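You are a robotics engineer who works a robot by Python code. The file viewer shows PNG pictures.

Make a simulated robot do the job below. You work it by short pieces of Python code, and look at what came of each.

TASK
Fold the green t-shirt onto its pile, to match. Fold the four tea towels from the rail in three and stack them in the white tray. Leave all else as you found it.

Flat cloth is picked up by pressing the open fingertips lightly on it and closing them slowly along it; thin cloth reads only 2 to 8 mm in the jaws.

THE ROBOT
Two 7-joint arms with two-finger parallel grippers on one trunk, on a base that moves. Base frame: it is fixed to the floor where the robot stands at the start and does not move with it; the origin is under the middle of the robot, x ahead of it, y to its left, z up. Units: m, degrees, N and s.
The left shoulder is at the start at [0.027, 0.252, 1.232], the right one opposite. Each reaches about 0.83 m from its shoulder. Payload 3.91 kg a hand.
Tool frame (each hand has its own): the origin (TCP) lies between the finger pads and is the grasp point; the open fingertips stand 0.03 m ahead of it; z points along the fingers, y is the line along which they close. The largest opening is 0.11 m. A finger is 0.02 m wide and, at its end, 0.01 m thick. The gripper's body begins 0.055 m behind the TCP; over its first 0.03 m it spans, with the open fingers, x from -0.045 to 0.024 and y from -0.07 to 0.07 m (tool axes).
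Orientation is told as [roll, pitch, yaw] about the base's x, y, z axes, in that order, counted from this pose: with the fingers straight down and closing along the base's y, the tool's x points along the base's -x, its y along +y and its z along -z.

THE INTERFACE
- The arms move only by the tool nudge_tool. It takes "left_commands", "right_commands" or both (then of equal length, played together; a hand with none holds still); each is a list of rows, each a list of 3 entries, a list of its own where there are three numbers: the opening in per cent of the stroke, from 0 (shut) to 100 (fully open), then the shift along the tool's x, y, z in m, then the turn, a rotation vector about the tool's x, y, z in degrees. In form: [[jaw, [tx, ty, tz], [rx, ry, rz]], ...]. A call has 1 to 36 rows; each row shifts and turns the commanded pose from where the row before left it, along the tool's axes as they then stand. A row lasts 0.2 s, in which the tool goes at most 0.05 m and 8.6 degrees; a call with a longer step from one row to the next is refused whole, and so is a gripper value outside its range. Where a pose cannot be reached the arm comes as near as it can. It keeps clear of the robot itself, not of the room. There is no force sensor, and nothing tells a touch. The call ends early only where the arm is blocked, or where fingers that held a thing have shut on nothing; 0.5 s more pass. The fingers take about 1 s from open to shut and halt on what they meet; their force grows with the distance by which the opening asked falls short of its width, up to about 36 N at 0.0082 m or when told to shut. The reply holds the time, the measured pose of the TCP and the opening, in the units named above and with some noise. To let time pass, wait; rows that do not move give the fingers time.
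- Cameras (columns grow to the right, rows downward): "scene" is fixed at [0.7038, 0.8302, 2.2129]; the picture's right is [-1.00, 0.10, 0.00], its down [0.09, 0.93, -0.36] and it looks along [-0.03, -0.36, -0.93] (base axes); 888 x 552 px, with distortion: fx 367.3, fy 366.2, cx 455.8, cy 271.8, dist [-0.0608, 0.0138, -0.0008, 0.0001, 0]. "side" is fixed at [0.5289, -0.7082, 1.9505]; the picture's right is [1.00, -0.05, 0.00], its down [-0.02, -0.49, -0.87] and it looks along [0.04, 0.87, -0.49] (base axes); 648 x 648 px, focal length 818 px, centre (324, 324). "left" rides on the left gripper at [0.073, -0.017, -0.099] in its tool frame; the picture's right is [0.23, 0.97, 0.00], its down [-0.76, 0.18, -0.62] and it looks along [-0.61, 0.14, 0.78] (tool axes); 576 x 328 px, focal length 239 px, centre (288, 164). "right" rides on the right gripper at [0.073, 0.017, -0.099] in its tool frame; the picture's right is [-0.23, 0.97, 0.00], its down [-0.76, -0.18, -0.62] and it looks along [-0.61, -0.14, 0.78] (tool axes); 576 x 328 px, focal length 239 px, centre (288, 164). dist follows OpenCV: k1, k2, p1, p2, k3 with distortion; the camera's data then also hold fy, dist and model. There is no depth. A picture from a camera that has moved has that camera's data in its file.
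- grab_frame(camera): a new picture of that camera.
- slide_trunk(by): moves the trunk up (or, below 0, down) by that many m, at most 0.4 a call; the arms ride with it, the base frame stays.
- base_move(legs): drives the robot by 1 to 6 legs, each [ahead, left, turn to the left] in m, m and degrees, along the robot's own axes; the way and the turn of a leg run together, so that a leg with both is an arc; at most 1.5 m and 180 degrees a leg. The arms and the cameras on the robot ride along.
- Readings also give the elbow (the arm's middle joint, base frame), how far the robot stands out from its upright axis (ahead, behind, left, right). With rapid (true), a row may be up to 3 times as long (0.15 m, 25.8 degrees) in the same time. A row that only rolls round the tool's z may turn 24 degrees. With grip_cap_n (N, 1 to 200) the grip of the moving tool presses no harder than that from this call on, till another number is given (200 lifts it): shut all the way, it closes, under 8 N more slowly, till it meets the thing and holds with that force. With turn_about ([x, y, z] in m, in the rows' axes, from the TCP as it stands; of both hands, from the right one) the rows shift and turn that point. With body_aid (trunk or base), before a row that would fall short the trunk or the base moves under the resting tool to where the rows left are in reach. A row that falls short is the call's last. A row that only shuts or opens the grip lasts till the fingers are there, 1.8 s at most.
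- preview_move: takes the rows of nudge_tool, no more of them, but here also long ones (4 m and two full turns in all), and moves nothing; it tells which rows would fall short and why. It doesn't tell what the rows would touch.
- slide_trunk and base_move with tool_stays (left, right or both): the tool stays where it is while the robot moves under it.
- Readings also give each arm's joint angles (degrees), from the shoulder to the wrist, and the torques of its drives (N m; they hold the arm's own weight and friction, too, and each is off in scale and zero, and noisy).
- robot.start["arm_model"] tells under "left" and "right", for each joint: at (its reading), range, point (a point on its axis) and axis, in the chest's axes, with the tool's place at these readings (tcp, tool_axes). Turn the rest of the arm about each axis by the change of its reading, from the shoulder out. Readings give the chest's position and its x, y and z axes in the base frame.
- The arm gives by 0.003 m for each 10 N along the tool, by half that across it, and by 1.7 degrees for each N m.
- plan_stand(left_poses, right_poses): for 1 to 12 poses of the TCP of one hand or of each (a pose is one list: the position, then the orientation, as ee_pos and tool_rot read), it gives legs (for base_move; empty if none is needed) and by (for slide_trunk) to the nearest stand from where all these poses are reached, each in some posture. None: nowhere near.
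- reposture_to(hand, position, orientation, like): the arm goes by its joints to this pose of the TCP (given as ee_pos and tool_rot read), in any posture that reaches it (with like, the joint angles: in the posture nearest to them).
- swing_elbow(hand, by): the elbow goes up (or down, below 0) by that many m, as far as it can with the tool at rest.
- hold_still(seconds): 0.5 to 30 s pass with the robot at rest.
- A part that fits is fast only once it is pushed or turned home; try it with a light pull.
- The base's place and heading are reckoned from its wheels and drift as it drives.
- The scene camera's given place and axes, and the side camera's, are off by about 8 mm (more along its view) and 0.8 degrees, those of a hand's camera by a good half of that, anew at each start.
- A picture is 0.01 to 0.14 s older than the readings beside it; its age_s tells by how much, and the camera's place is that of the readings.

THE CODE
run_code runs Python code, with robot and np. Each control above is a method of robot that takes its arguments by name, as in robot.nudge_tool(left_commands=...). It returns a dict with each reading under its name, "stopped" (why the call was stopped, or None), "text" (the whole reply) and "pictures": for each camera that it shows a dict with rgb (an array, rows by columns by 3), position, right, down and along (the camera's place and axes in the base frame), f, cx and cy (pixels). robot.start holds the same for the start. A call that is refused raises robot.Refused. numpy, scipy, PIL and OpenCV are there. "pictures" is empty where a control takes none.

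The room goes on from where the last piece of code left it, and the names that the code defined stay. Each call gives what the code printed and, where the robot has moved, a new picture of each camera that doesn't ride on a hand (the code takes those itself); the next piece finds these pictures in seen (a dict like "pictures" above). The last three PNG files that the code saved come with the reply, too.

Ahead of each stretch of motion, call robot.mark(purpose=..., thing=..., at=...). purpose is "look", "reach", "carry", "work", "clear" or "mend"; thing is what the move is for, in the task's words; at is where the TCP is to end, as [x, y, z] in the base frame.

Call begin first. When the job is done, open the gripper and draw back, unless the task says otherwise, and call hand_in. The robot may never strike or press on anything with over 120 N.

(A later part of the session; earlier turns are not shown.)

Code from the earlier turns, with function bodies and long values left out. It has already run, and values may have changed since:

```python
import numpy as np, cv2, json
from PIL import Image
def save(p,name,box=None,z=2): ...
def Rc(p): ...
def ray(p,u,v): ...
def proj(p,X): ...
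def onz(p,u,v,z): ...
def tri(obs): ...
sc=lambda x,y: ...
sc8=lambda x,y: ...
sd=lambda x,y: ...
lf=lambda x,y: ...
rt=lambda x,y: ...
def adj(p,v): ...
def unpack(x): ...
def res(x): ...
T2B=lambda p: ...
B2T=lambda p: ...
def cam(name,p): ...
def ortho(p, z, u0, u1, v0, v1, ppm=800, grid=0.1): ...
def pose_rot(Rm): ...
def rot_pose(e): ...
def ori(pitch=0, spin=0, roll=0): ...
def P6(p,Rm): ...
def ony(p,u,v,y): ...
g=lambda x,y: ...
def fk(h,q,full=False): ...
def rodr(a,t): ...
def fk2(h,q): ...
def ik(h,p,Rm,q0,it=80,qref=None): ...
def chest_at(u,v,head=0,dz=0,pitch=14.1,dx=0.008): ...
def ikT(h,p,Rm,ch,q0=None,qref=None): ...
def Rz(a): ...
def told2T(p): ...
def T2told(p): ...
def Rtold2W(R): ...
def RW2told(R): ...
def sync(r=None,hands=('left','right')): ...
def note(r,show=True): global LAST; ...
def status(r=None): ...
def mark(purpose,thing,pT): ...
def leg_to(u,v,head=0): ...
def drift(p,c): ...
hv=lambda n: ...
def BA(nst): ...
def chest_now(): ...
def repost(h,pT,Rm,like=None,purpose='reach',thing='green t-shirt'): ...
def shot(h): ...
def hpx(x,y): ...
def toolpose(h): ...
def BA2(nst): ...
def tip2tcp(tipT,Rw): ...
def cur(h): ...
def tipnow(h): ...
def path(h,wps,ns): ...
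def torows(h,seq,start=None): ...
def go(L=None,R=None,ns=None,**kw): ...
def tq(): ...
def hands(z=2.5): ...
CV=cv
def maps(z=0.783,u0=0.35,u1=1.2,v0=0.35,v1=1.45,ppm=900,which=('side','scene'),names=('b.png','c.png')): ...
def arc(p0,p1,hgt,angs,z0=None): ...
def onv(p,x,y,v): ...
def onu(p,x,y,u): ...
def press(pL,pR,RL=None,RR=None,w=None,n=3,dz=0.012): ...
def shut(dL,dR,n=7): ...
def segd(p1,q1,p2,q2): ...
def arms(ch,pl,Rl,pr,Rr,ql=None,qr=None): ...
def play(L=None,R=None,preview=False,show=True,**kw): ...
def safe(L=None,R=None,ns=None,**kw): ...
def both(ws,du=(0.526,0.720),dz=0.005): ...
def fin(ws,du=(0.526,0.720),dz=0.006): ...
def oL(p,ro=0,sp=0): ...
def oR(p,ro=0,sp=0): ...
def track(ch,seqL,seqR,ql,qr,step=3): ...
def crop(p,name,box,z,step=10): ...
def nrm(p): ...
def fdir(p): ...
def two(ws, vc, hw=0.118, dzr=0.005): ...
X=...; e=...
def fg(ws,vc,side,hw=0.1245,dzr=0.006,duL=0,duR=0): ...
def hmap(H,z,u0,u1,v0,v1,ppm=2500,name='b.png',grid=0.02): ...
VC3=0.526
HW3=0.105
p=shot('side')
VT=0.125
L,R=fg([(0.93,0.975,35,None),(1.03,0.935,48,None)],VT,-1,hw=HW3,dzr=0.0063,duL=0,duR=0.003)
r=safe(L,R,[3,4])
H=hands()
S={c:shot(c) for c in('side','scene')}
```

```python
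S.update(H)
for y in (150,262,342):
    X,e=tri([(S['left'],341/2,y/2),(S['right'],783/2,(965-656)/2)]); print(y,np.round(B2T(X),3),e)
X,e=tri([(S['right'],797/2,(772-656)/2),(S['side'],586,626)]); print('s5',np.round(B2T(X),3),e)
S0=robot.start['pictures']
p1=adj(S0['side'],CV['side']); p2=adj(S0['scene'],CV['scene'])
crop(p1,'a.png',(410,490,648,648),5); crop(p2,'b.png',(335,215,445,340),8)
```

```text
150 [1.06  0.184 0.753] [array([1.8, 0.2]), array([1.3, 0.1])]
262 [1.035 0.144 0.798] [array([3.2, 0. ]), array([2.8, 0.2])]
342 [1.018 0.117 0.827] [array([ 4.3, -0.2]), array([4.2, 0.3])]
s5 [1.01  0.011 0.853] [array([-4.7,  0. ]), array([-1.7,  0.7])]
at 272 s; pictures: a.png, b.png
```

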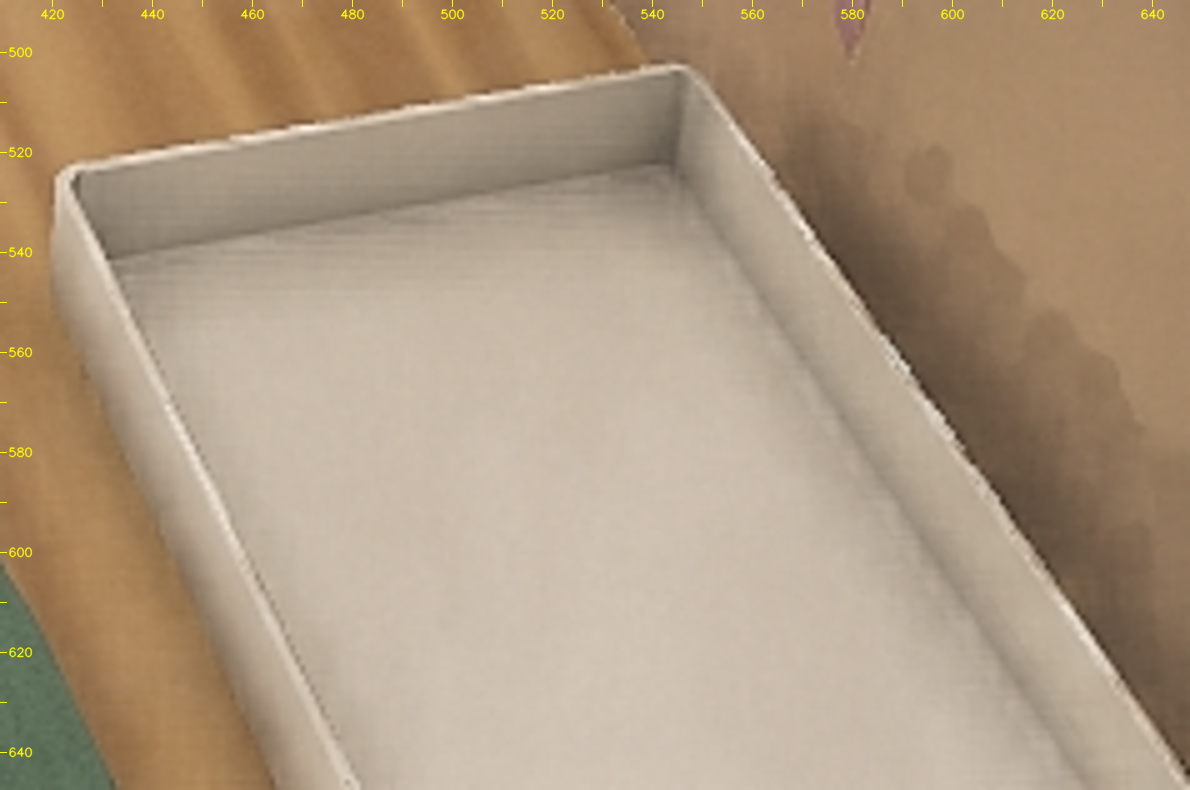

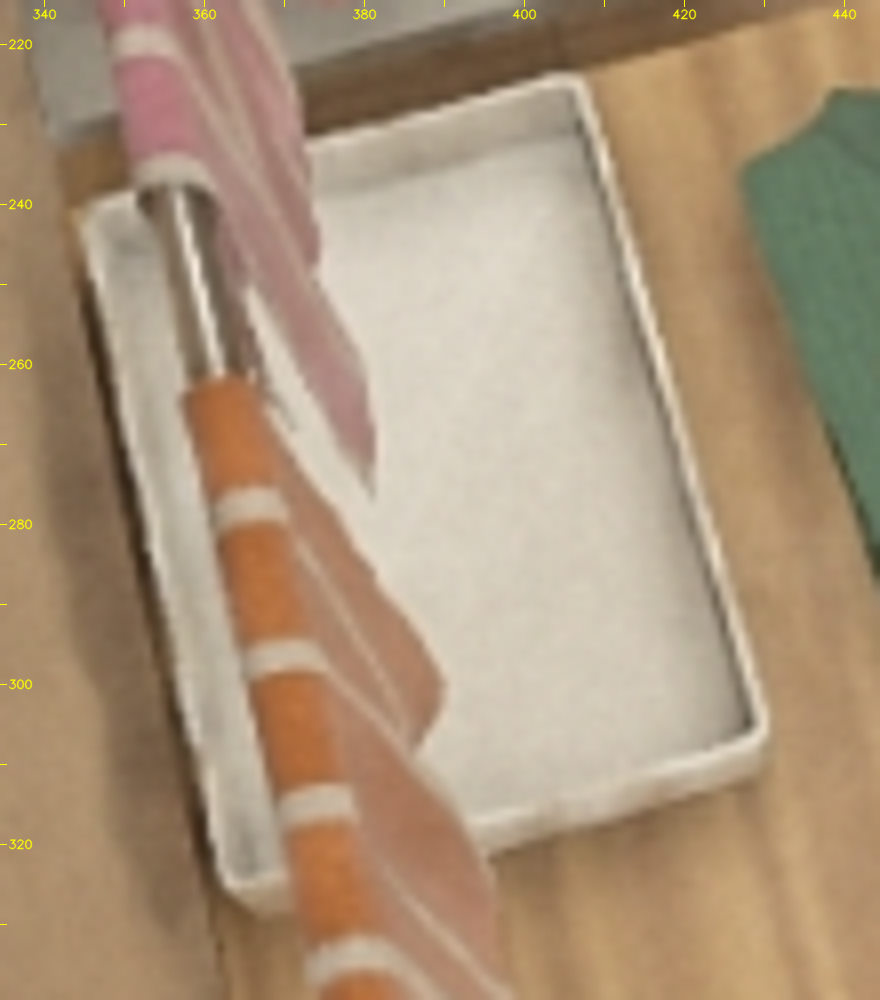

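```python
L,R=fg([(1.05,0.905,54,None),(1.045,0.882,54,None),(0.99,0.875,46,None)],VT,-1,hw=HW3,dzr=0.0063,duL=0,duR=0.003)
r=safe(L,R,[2,2,4])
H=hands()
S={c:shot(c) for c in('side',)}
crop(S['side'],'b.png',(480,500,648,648),6)
```

```text
rows 8 max step 0.0215 3.0 every row is in reach
l T [0.9679 0.23   0.896 ] err [-0.5 -0.1  0.2] w 0.0031 q [94, 3, -109, 53, 42, -48, -10] elb [0.63 0.43 1.14]
r T [0.9718 0.0197 0.9018] err [ 0.4 -0.2 -0.3] w 0.0038 q [95, 22, -106, 66, 40, -42, -15] elb [ 0.61 -0.16  1.15]
base T [0.273 0.194] head -0.4 chest [0.286 0.195 1.228] pitch 16.0 t 275.3
at 276 s; pictures: scene, side, a.png, b.png
```

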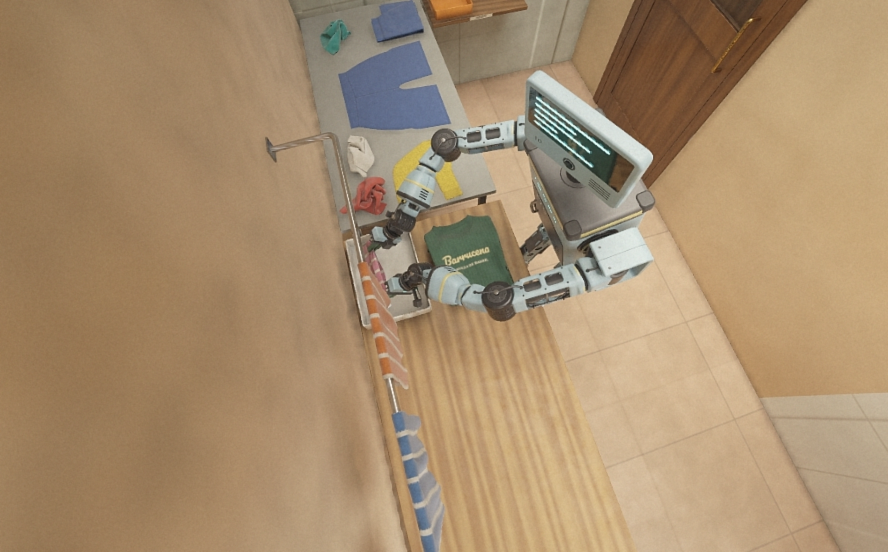

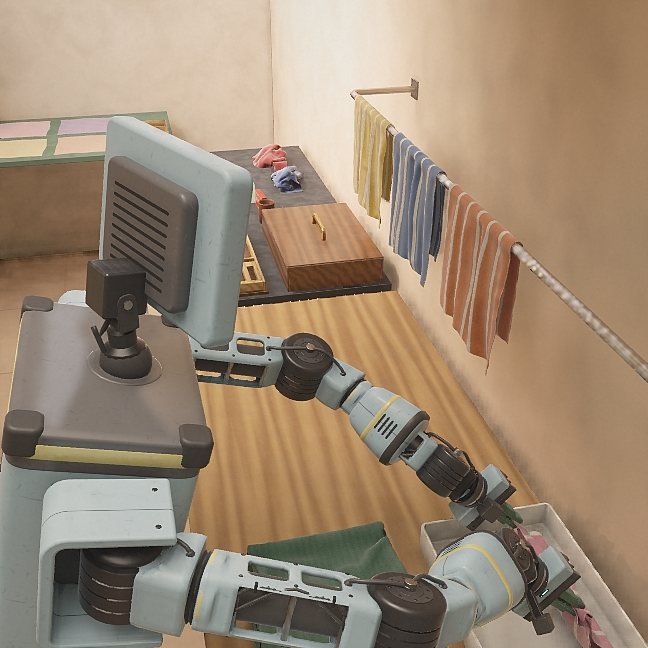

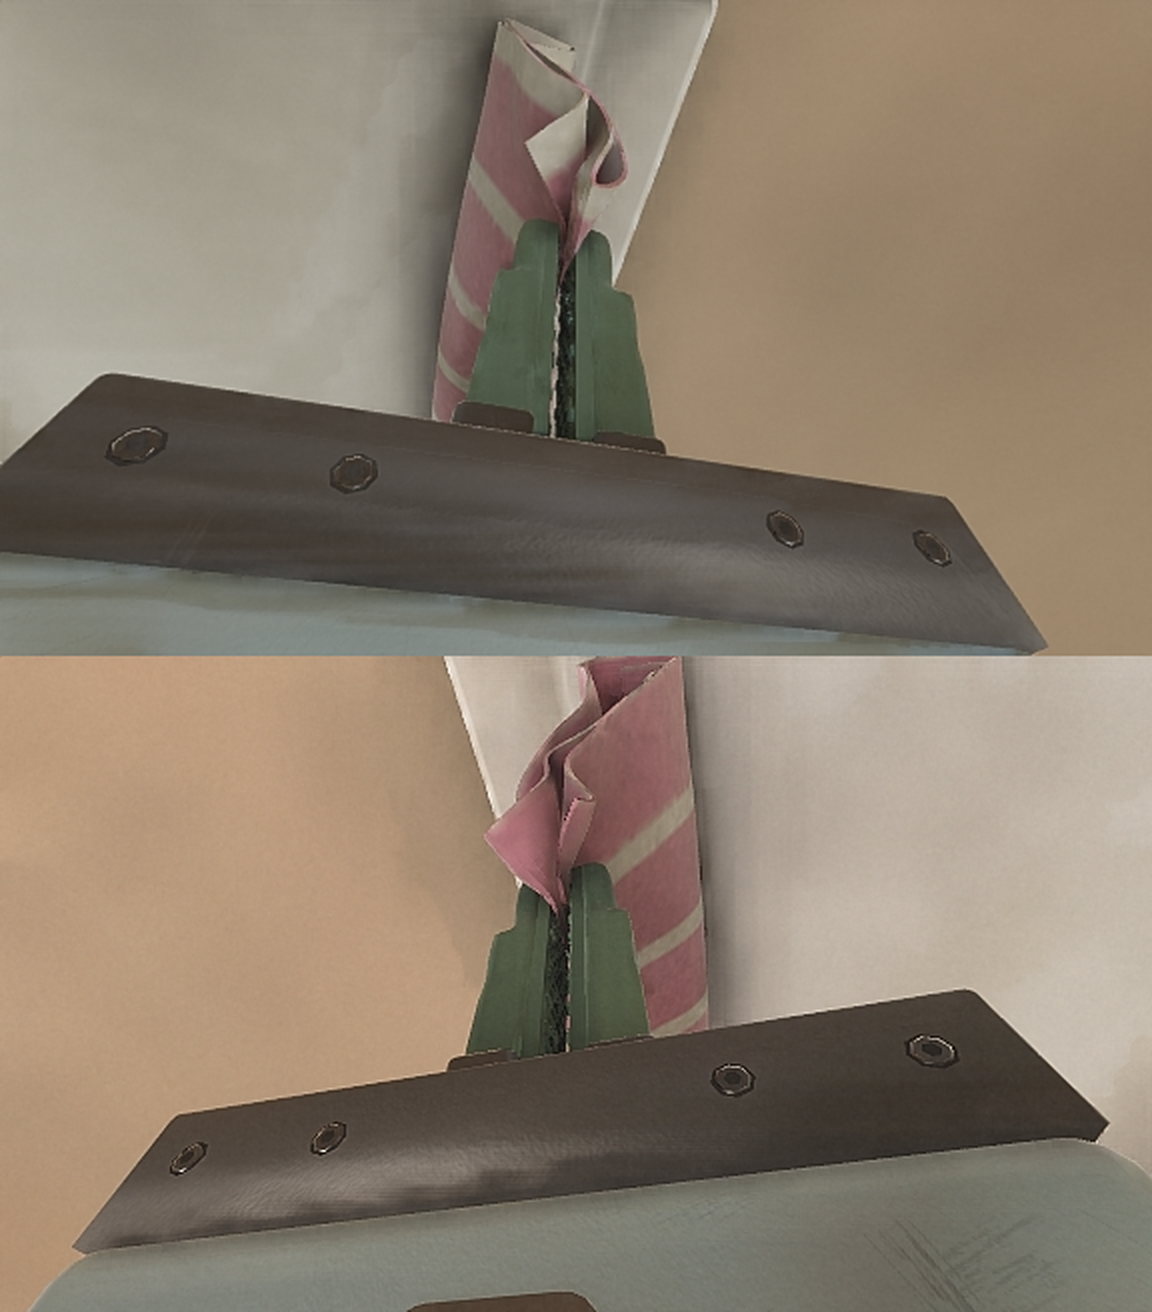

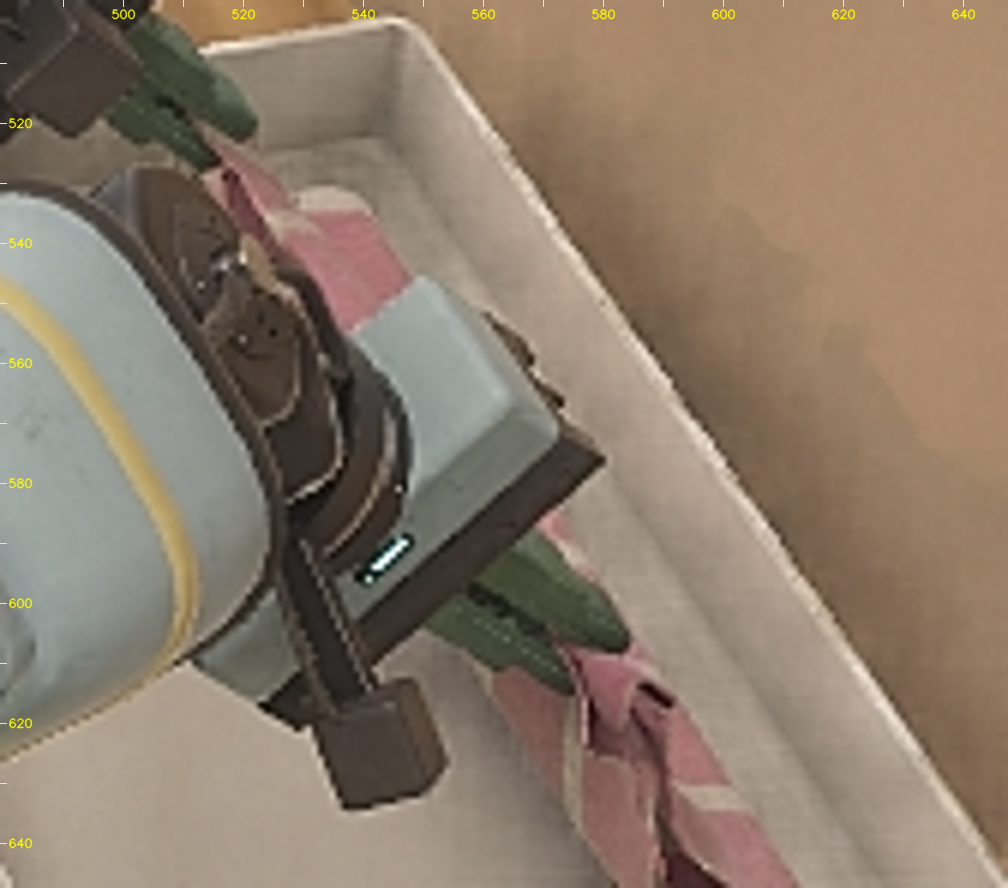

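```python
L,R=fg([(0.96,0.853,40,None),(0.937,0.826,32,None),(0.924,0.803,25,None)],VT,-1,hw=HW3,dzr=0.0063,duL=0,duR=0.003)
r=safe(L,R,[2,2,2])
H=hands()
S={c:shot(c) for c in('side','scene')}
crop(S['side'],'b.png',(420,490,648,648),5)
Image.fromarray(ortho(S['scene'],0.79,0.78,1.15,-0.12,0.38,1800)).save('c.png')
```

```text
rows 6 max step 0.0175 4.0 every row is in reach
l T [0.9111 0.2299 0.8304] err [-0.2 -0.2  0.2] w 0.0031 q [89, 2, -104, 48, 63, -54, -29] elb [0.62 0.43 1.12]
r T [0.9151 0.0198 0.8366] err [ 0.8 -0.   0.1] w 0.0038 q [92, 21, -106, 62, 65, -49, -34] elb [ 0.61 -0.15  1.14]
base T [0.273 0.194] head -0.4 chest [0.285 0.194 1.228] pitch 15.9 t 277.3
at 277 s; pictures: scene, side, a.png, b.png, c.png
```

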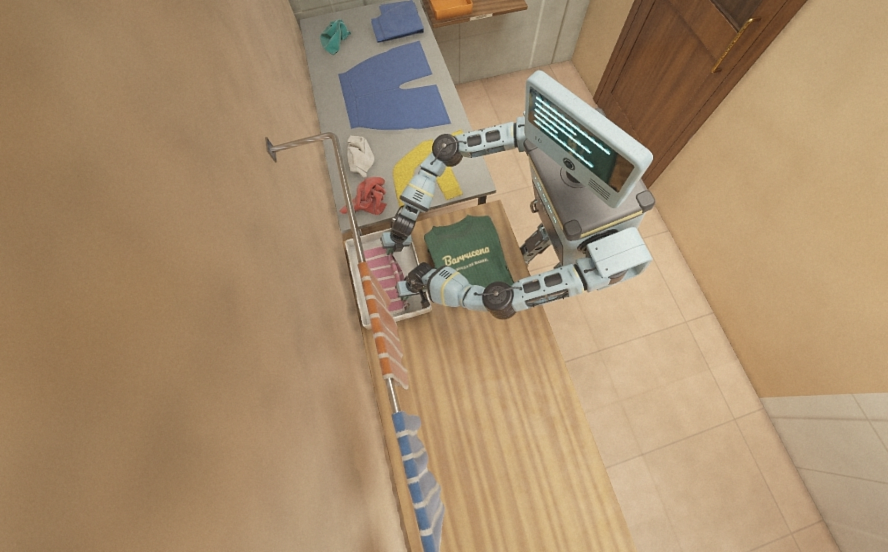

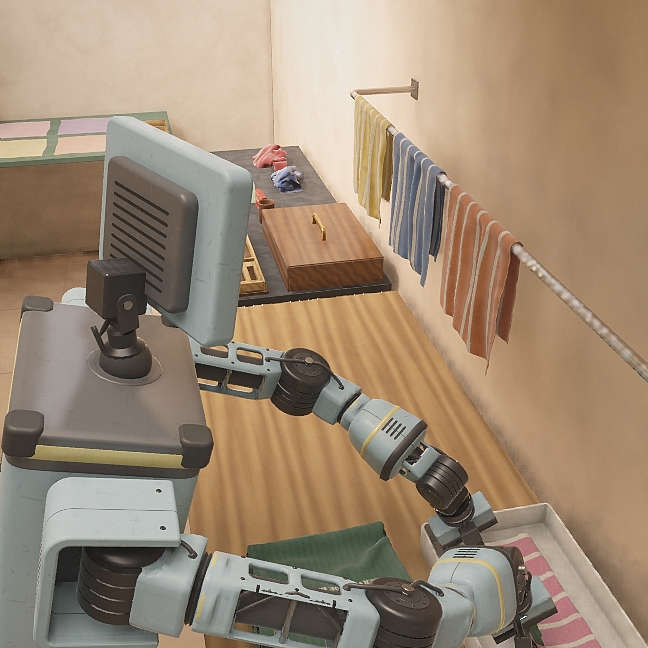

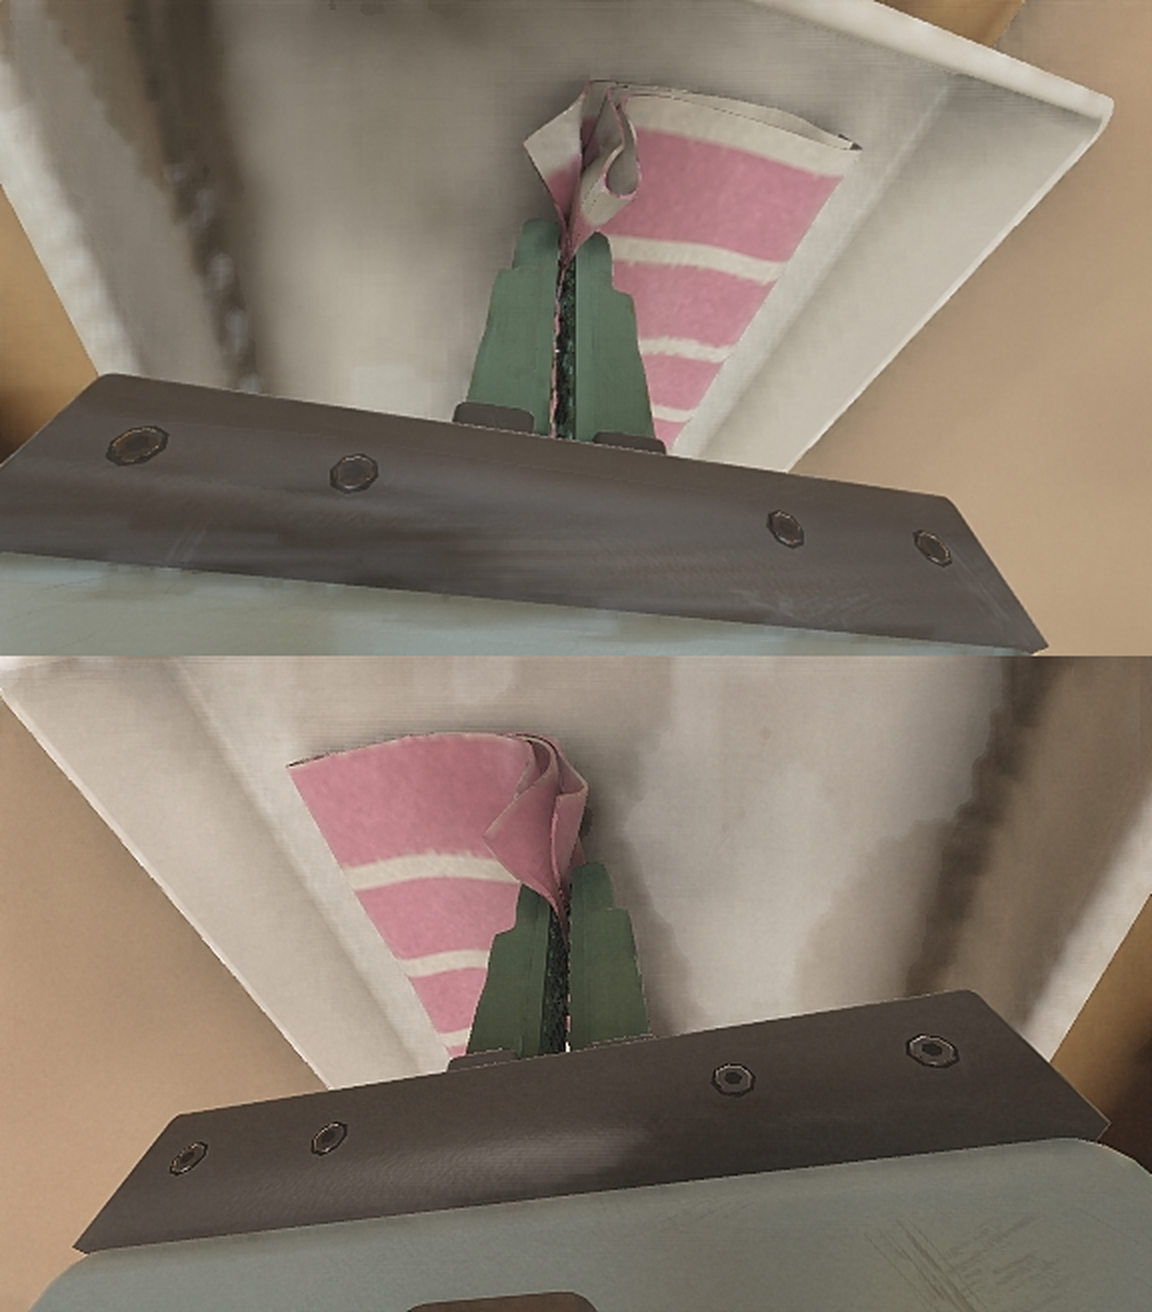

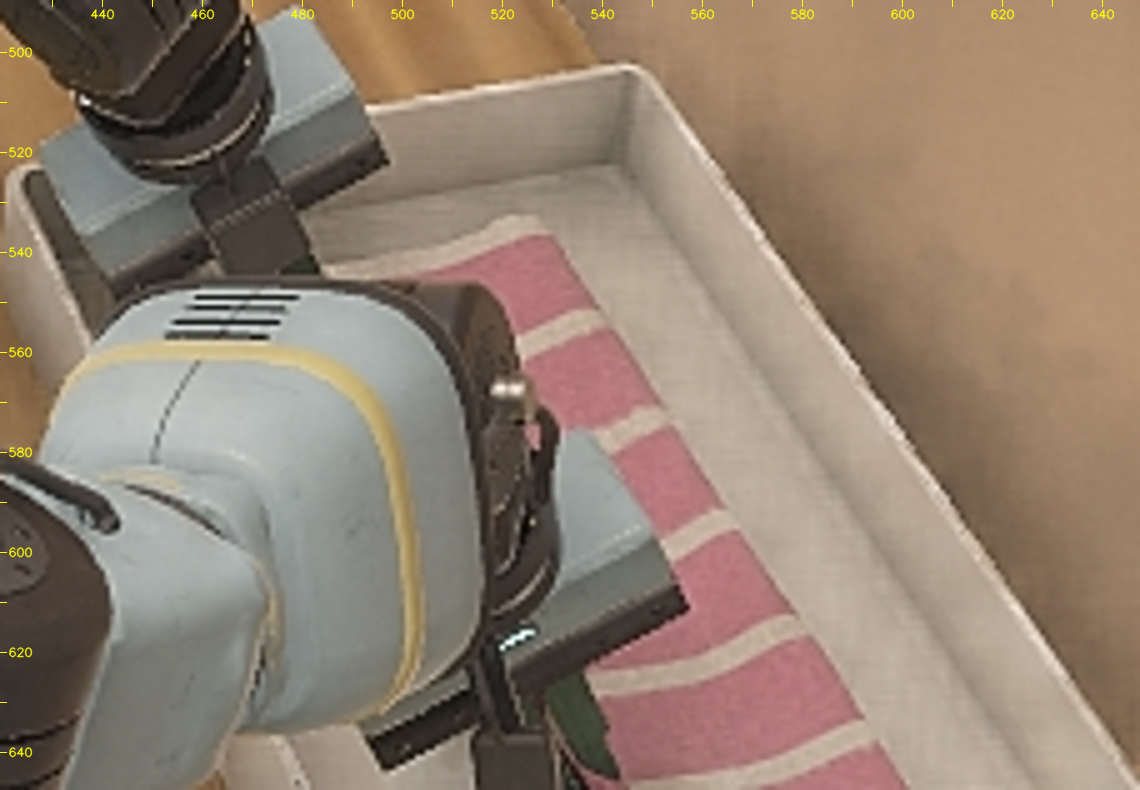

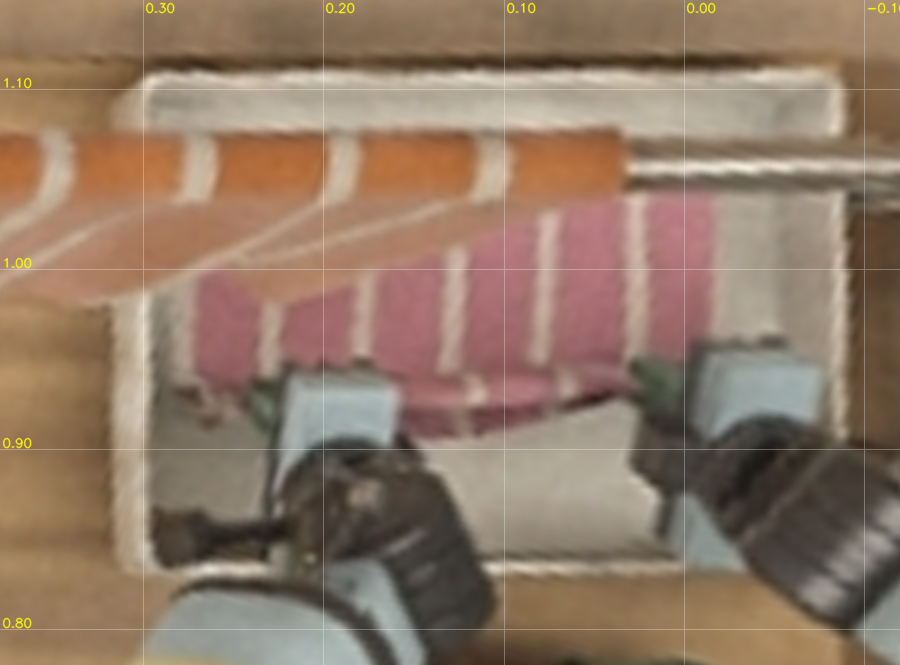

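```python
hmap(H,0.785,0.80,1.12,-0.08,0.33,name='a.png')
for h,pts in(('left',[(0,183),(100,372)]),('right',[(1152,895-656),(1047,1060-656)])):
    print(h,[np.round(B2T(onz(H[h],x/2,y/2,0.837+(0.006 if h=='right' else 0))),3) for x,y in pts])
for ws in ([(0.925,0.802,20,0.018),(0.925,0.797,14,0.022),(0.89,0.797,10,0.022)],[(0.925,0.802,16,0.018),(0.925,0.797,10,0.022),(0.89,0.797,5,0.022)]):
    L,R=fg(ws,VT,1,hw=HW3,dzr=0.0063,duL=0,duR=0.003); go(L,R,[2,2,3],preview=True)
```

```text
left [array([0.827, 0.264, 0.837]), array([0.827, 0.232, 0.837])]
right [array([ 0.818, -0.005,  0.843]), array([0.819, 0.028, 0.843])]
rows 7 max step 0.0161 3.0 every row is in reach
rows 7 max step 0.0159 4.5 every row is in reach
at 277 s; pictures: scene, side, a.png
```

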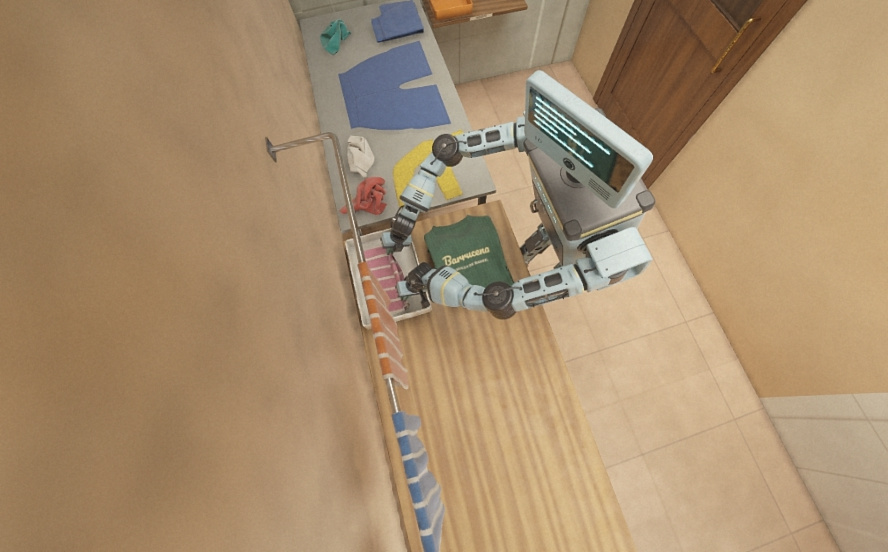

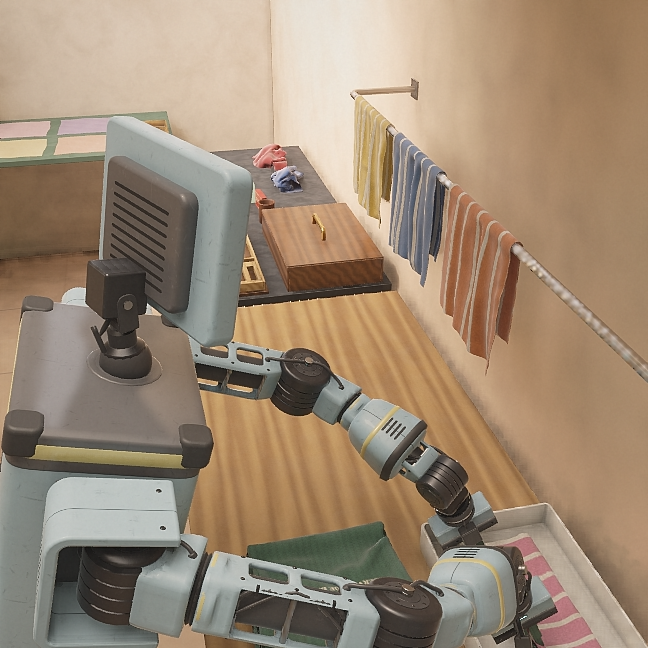

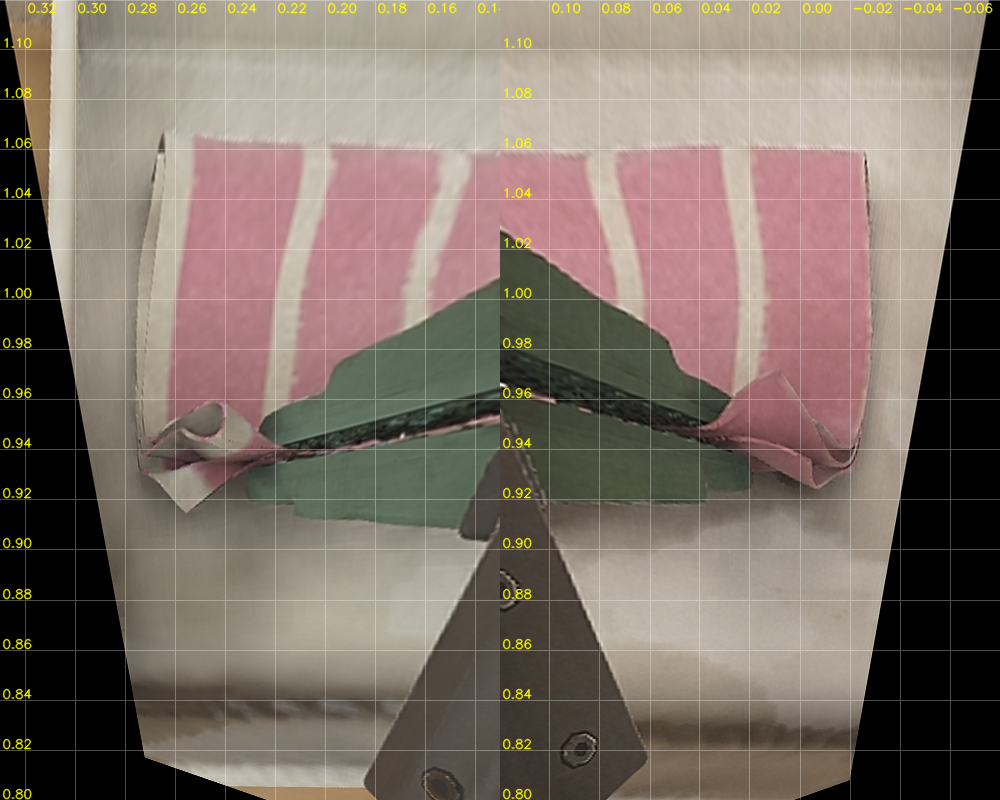

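```python
mark('clear','pink tea towel',[0.88,0.23,0.93])
L,R=fg([(0.927,0.803,19,0.02),(0.93,0.80,13,0.036),(0.91,0.796,8,0.03),(0.889,0.795,6,0.018),(0.893,0.835,8,0.02),(0.90,0.90,22,0.04)],VT,1,hw=HW3,dzr=0.0063,duL=0,duR=-0.002)
r=safe(L,R,[2,2,2,2,2,2])
H=hands()
hmap(H,0.79,0.80,1.12,-0.08,0.33,name='b.png')
S={c:shot(c) for c in('side','scene')}
crop(S['side'],'c.png',(420,490,648,648),5)
```

```text
rows 12 max step 0.0313 7.0 every row is in reach
l T [0.8706 0.2301 0.9208] err [0.3 0.1 0.5] w 0.0396 q [99, 11, -102, 73, 66, -66, -20] elb [0.64 0.48 1.17]
r T [0.8687 0.0198 0.927 ] err [ 0.5 -0.1  0.4] w 0.0403 q [103, 30, -106, 85, 68, -61, -27] elb [ 0.6 -0.2  1.2]
base T [0.273 0.194] head -0.4 chest [0.286 0.195 1.227] pitch 16.1 t 280.4
at 280 s; pictures: scene, side, a.png, b.png, c.png
```

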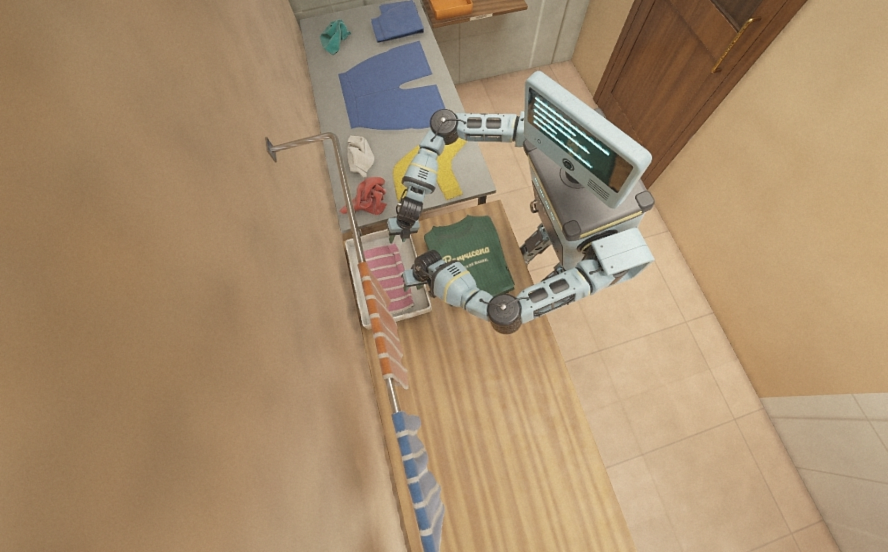

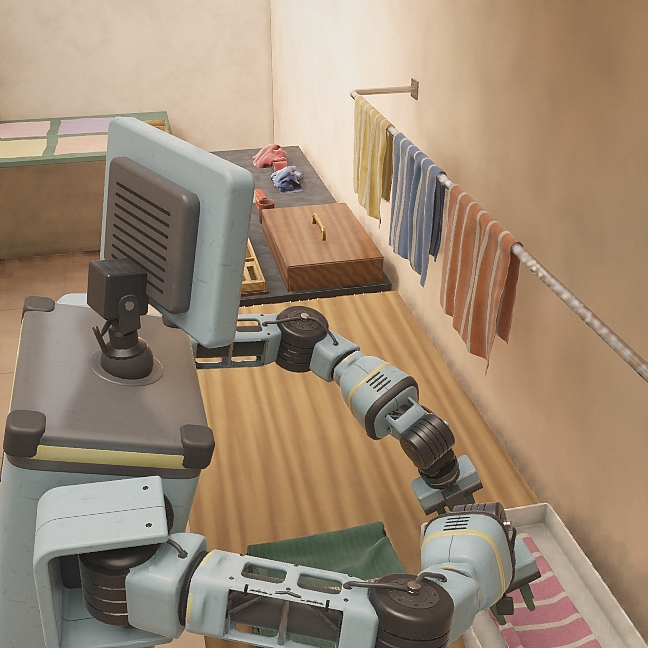

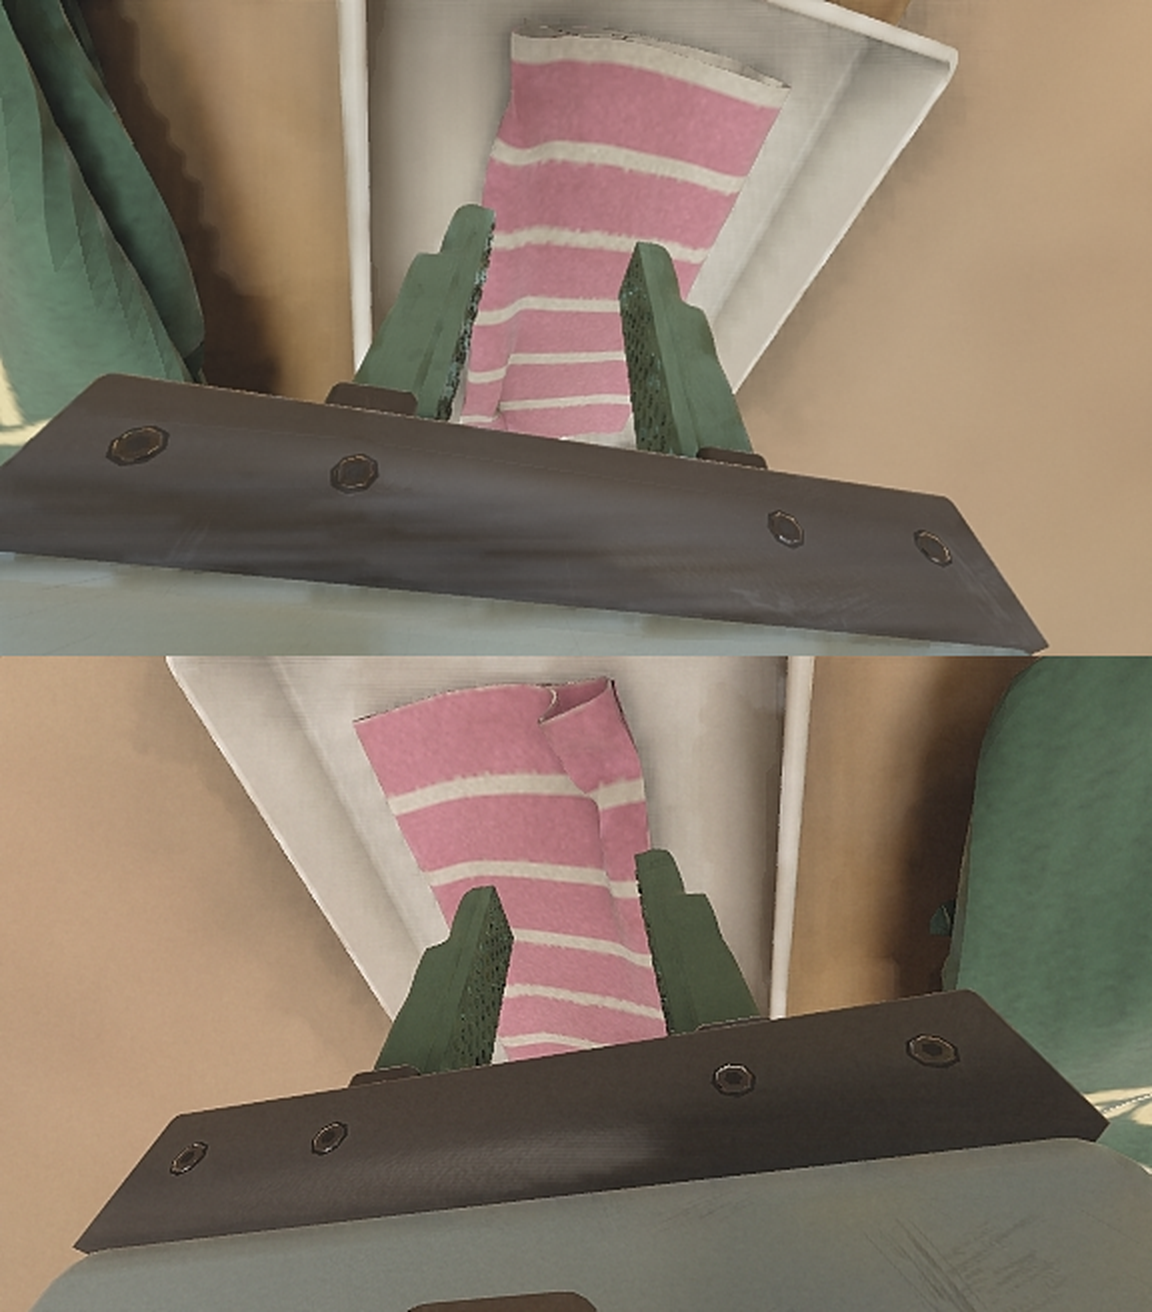

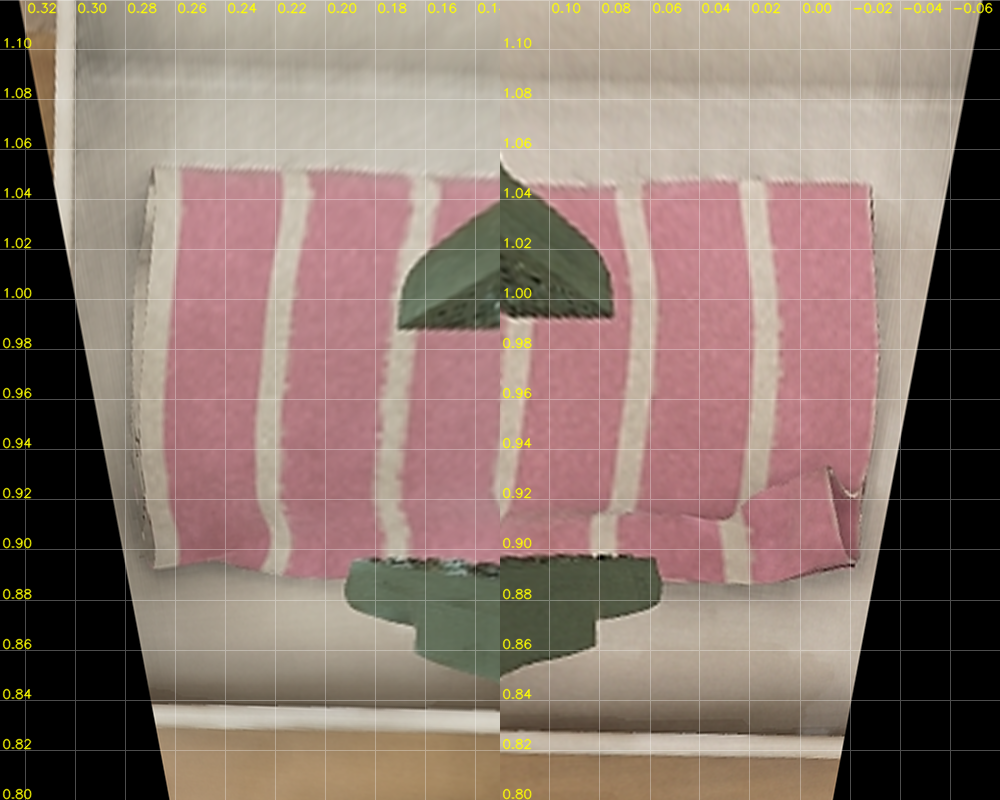

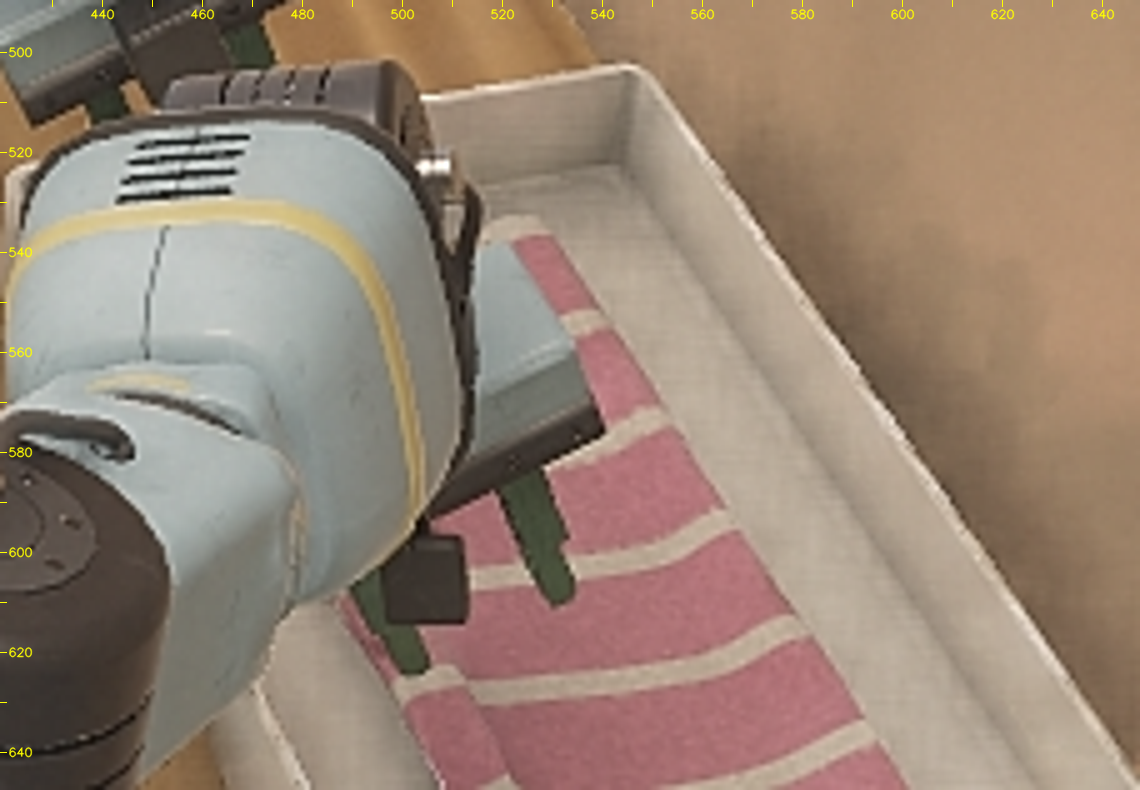

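```python
mark('work','pink tea towel',[0.885,-0.008,0.83])
R=[([0.945,-0.008,0.835],oR(22),0.004),([0.945,-0.008,0.803],oR(20),None),([0.885,-0.008,0.800],oR(10),None),([0.875,0.005,0.90],oR(25),0.03)]
r=safe(None,R,[3,2,3,3])
H=hands()
```

```text
rows 11 max step 0.0479 5.0 every row is in reach
l T [0.8691 0.2299 0.9193] err [-1.1 -0.3 -1. ] w 0.0396 q [99, 11, -102, 72, 66, -66, -20] elb [0.64 0.48 1.17]
r T [0.8618 0.005  0.9275] err [-0.5 -0.1  0.3] w 0.0298 q [103, 33, -107, 89, 63, -59, -24] elb [ 0.59 -0.22  1.2 ]
base T [0.273 0.194] head -0.4 chest [0.285 0.194 1.228] pitch 15.9 t 283.1
at 283 s; pictures: scene, side, a.png
```

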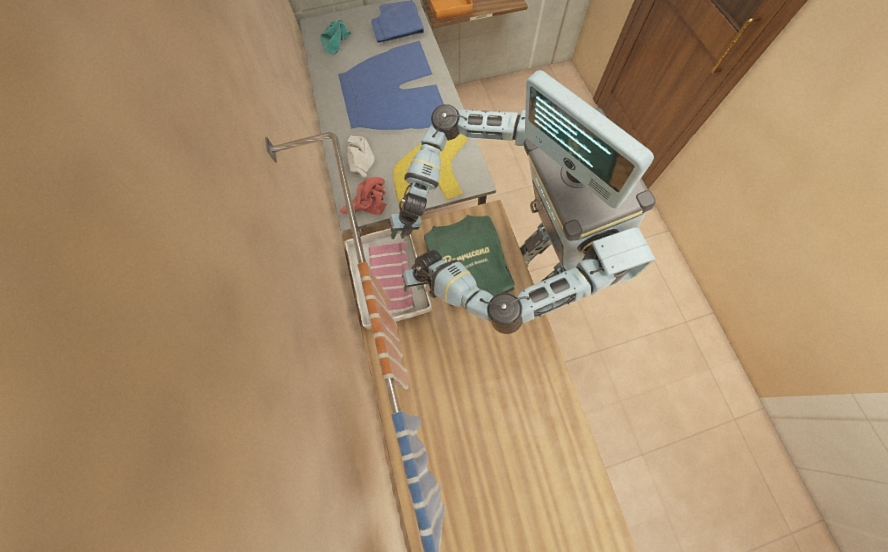

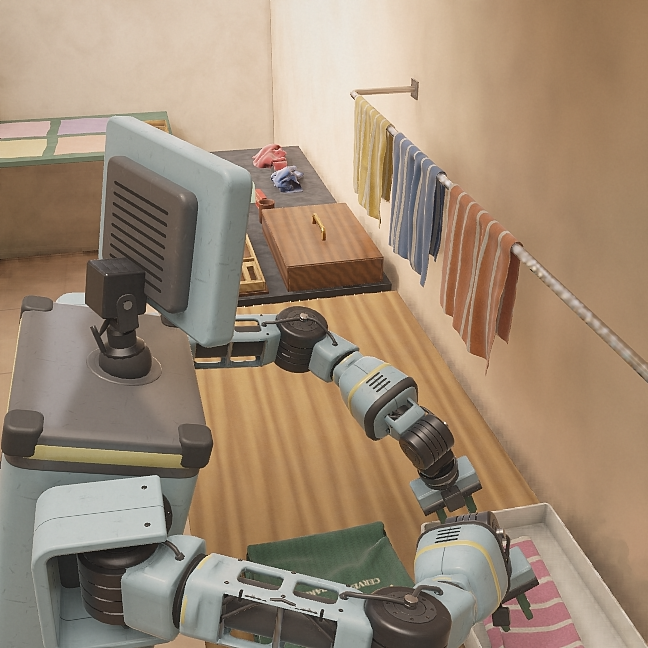

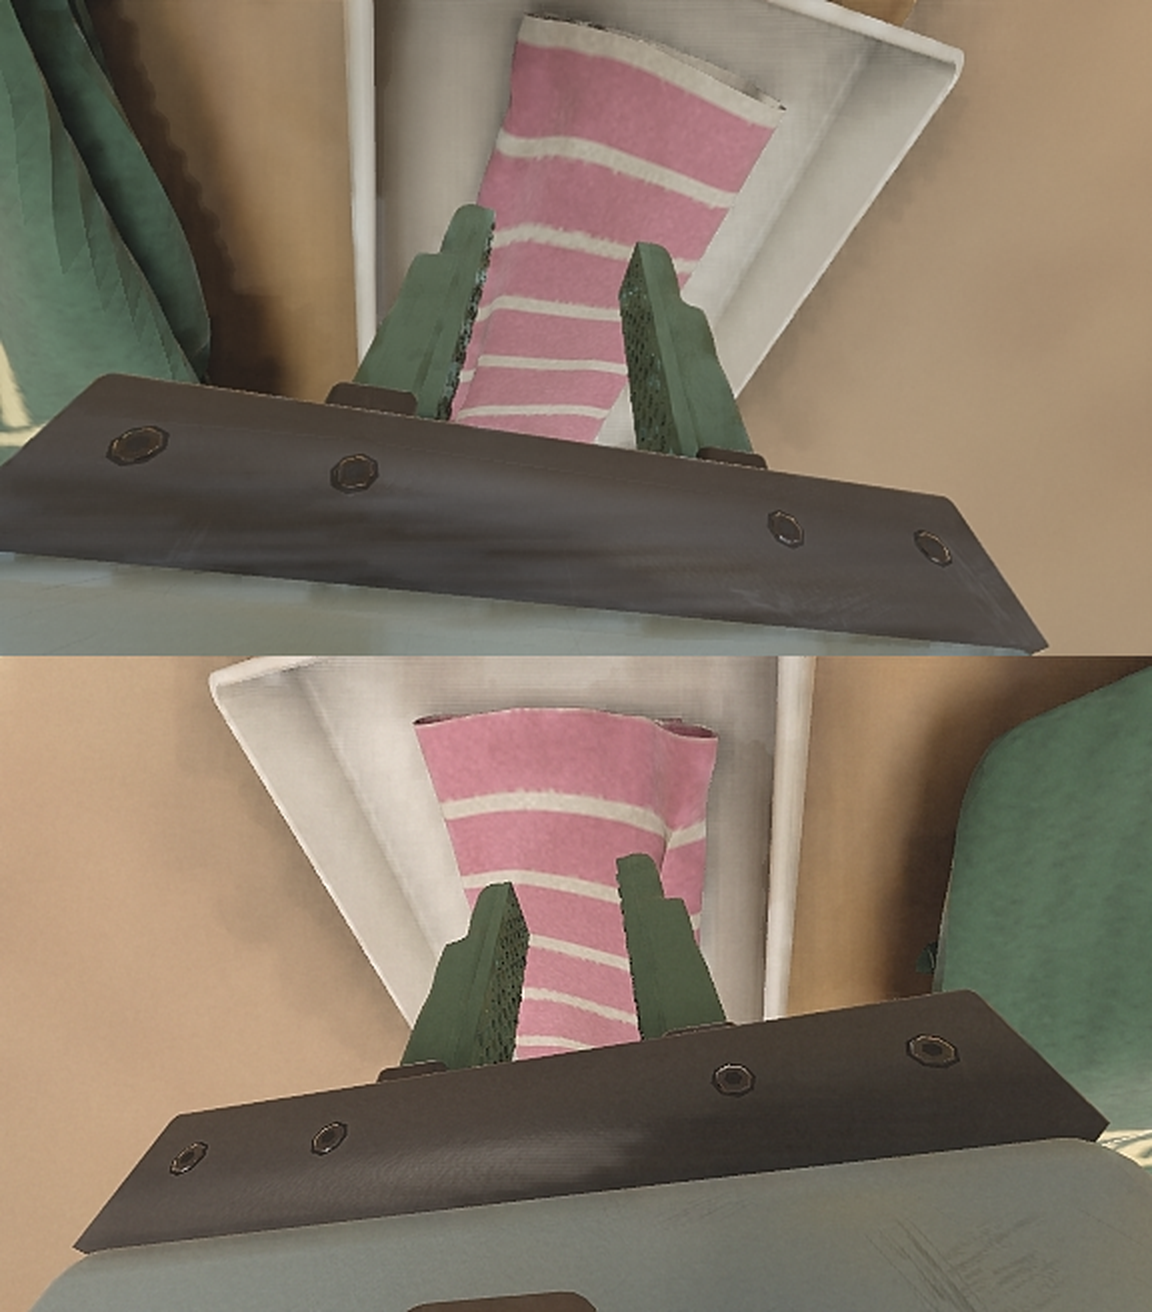

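```python
hmap(H,0.792,0.80,1.12,-0.08,0.33,name='b.png')
S={c:shot(c) for c in('side','scene')}
Image.fromarray(ortho(S['scene'],0.79,0.78,1.15,-0.12,0.38,1800)).save('c.png')
```

```text
at 283 s; pictures: b.png, c.png
```

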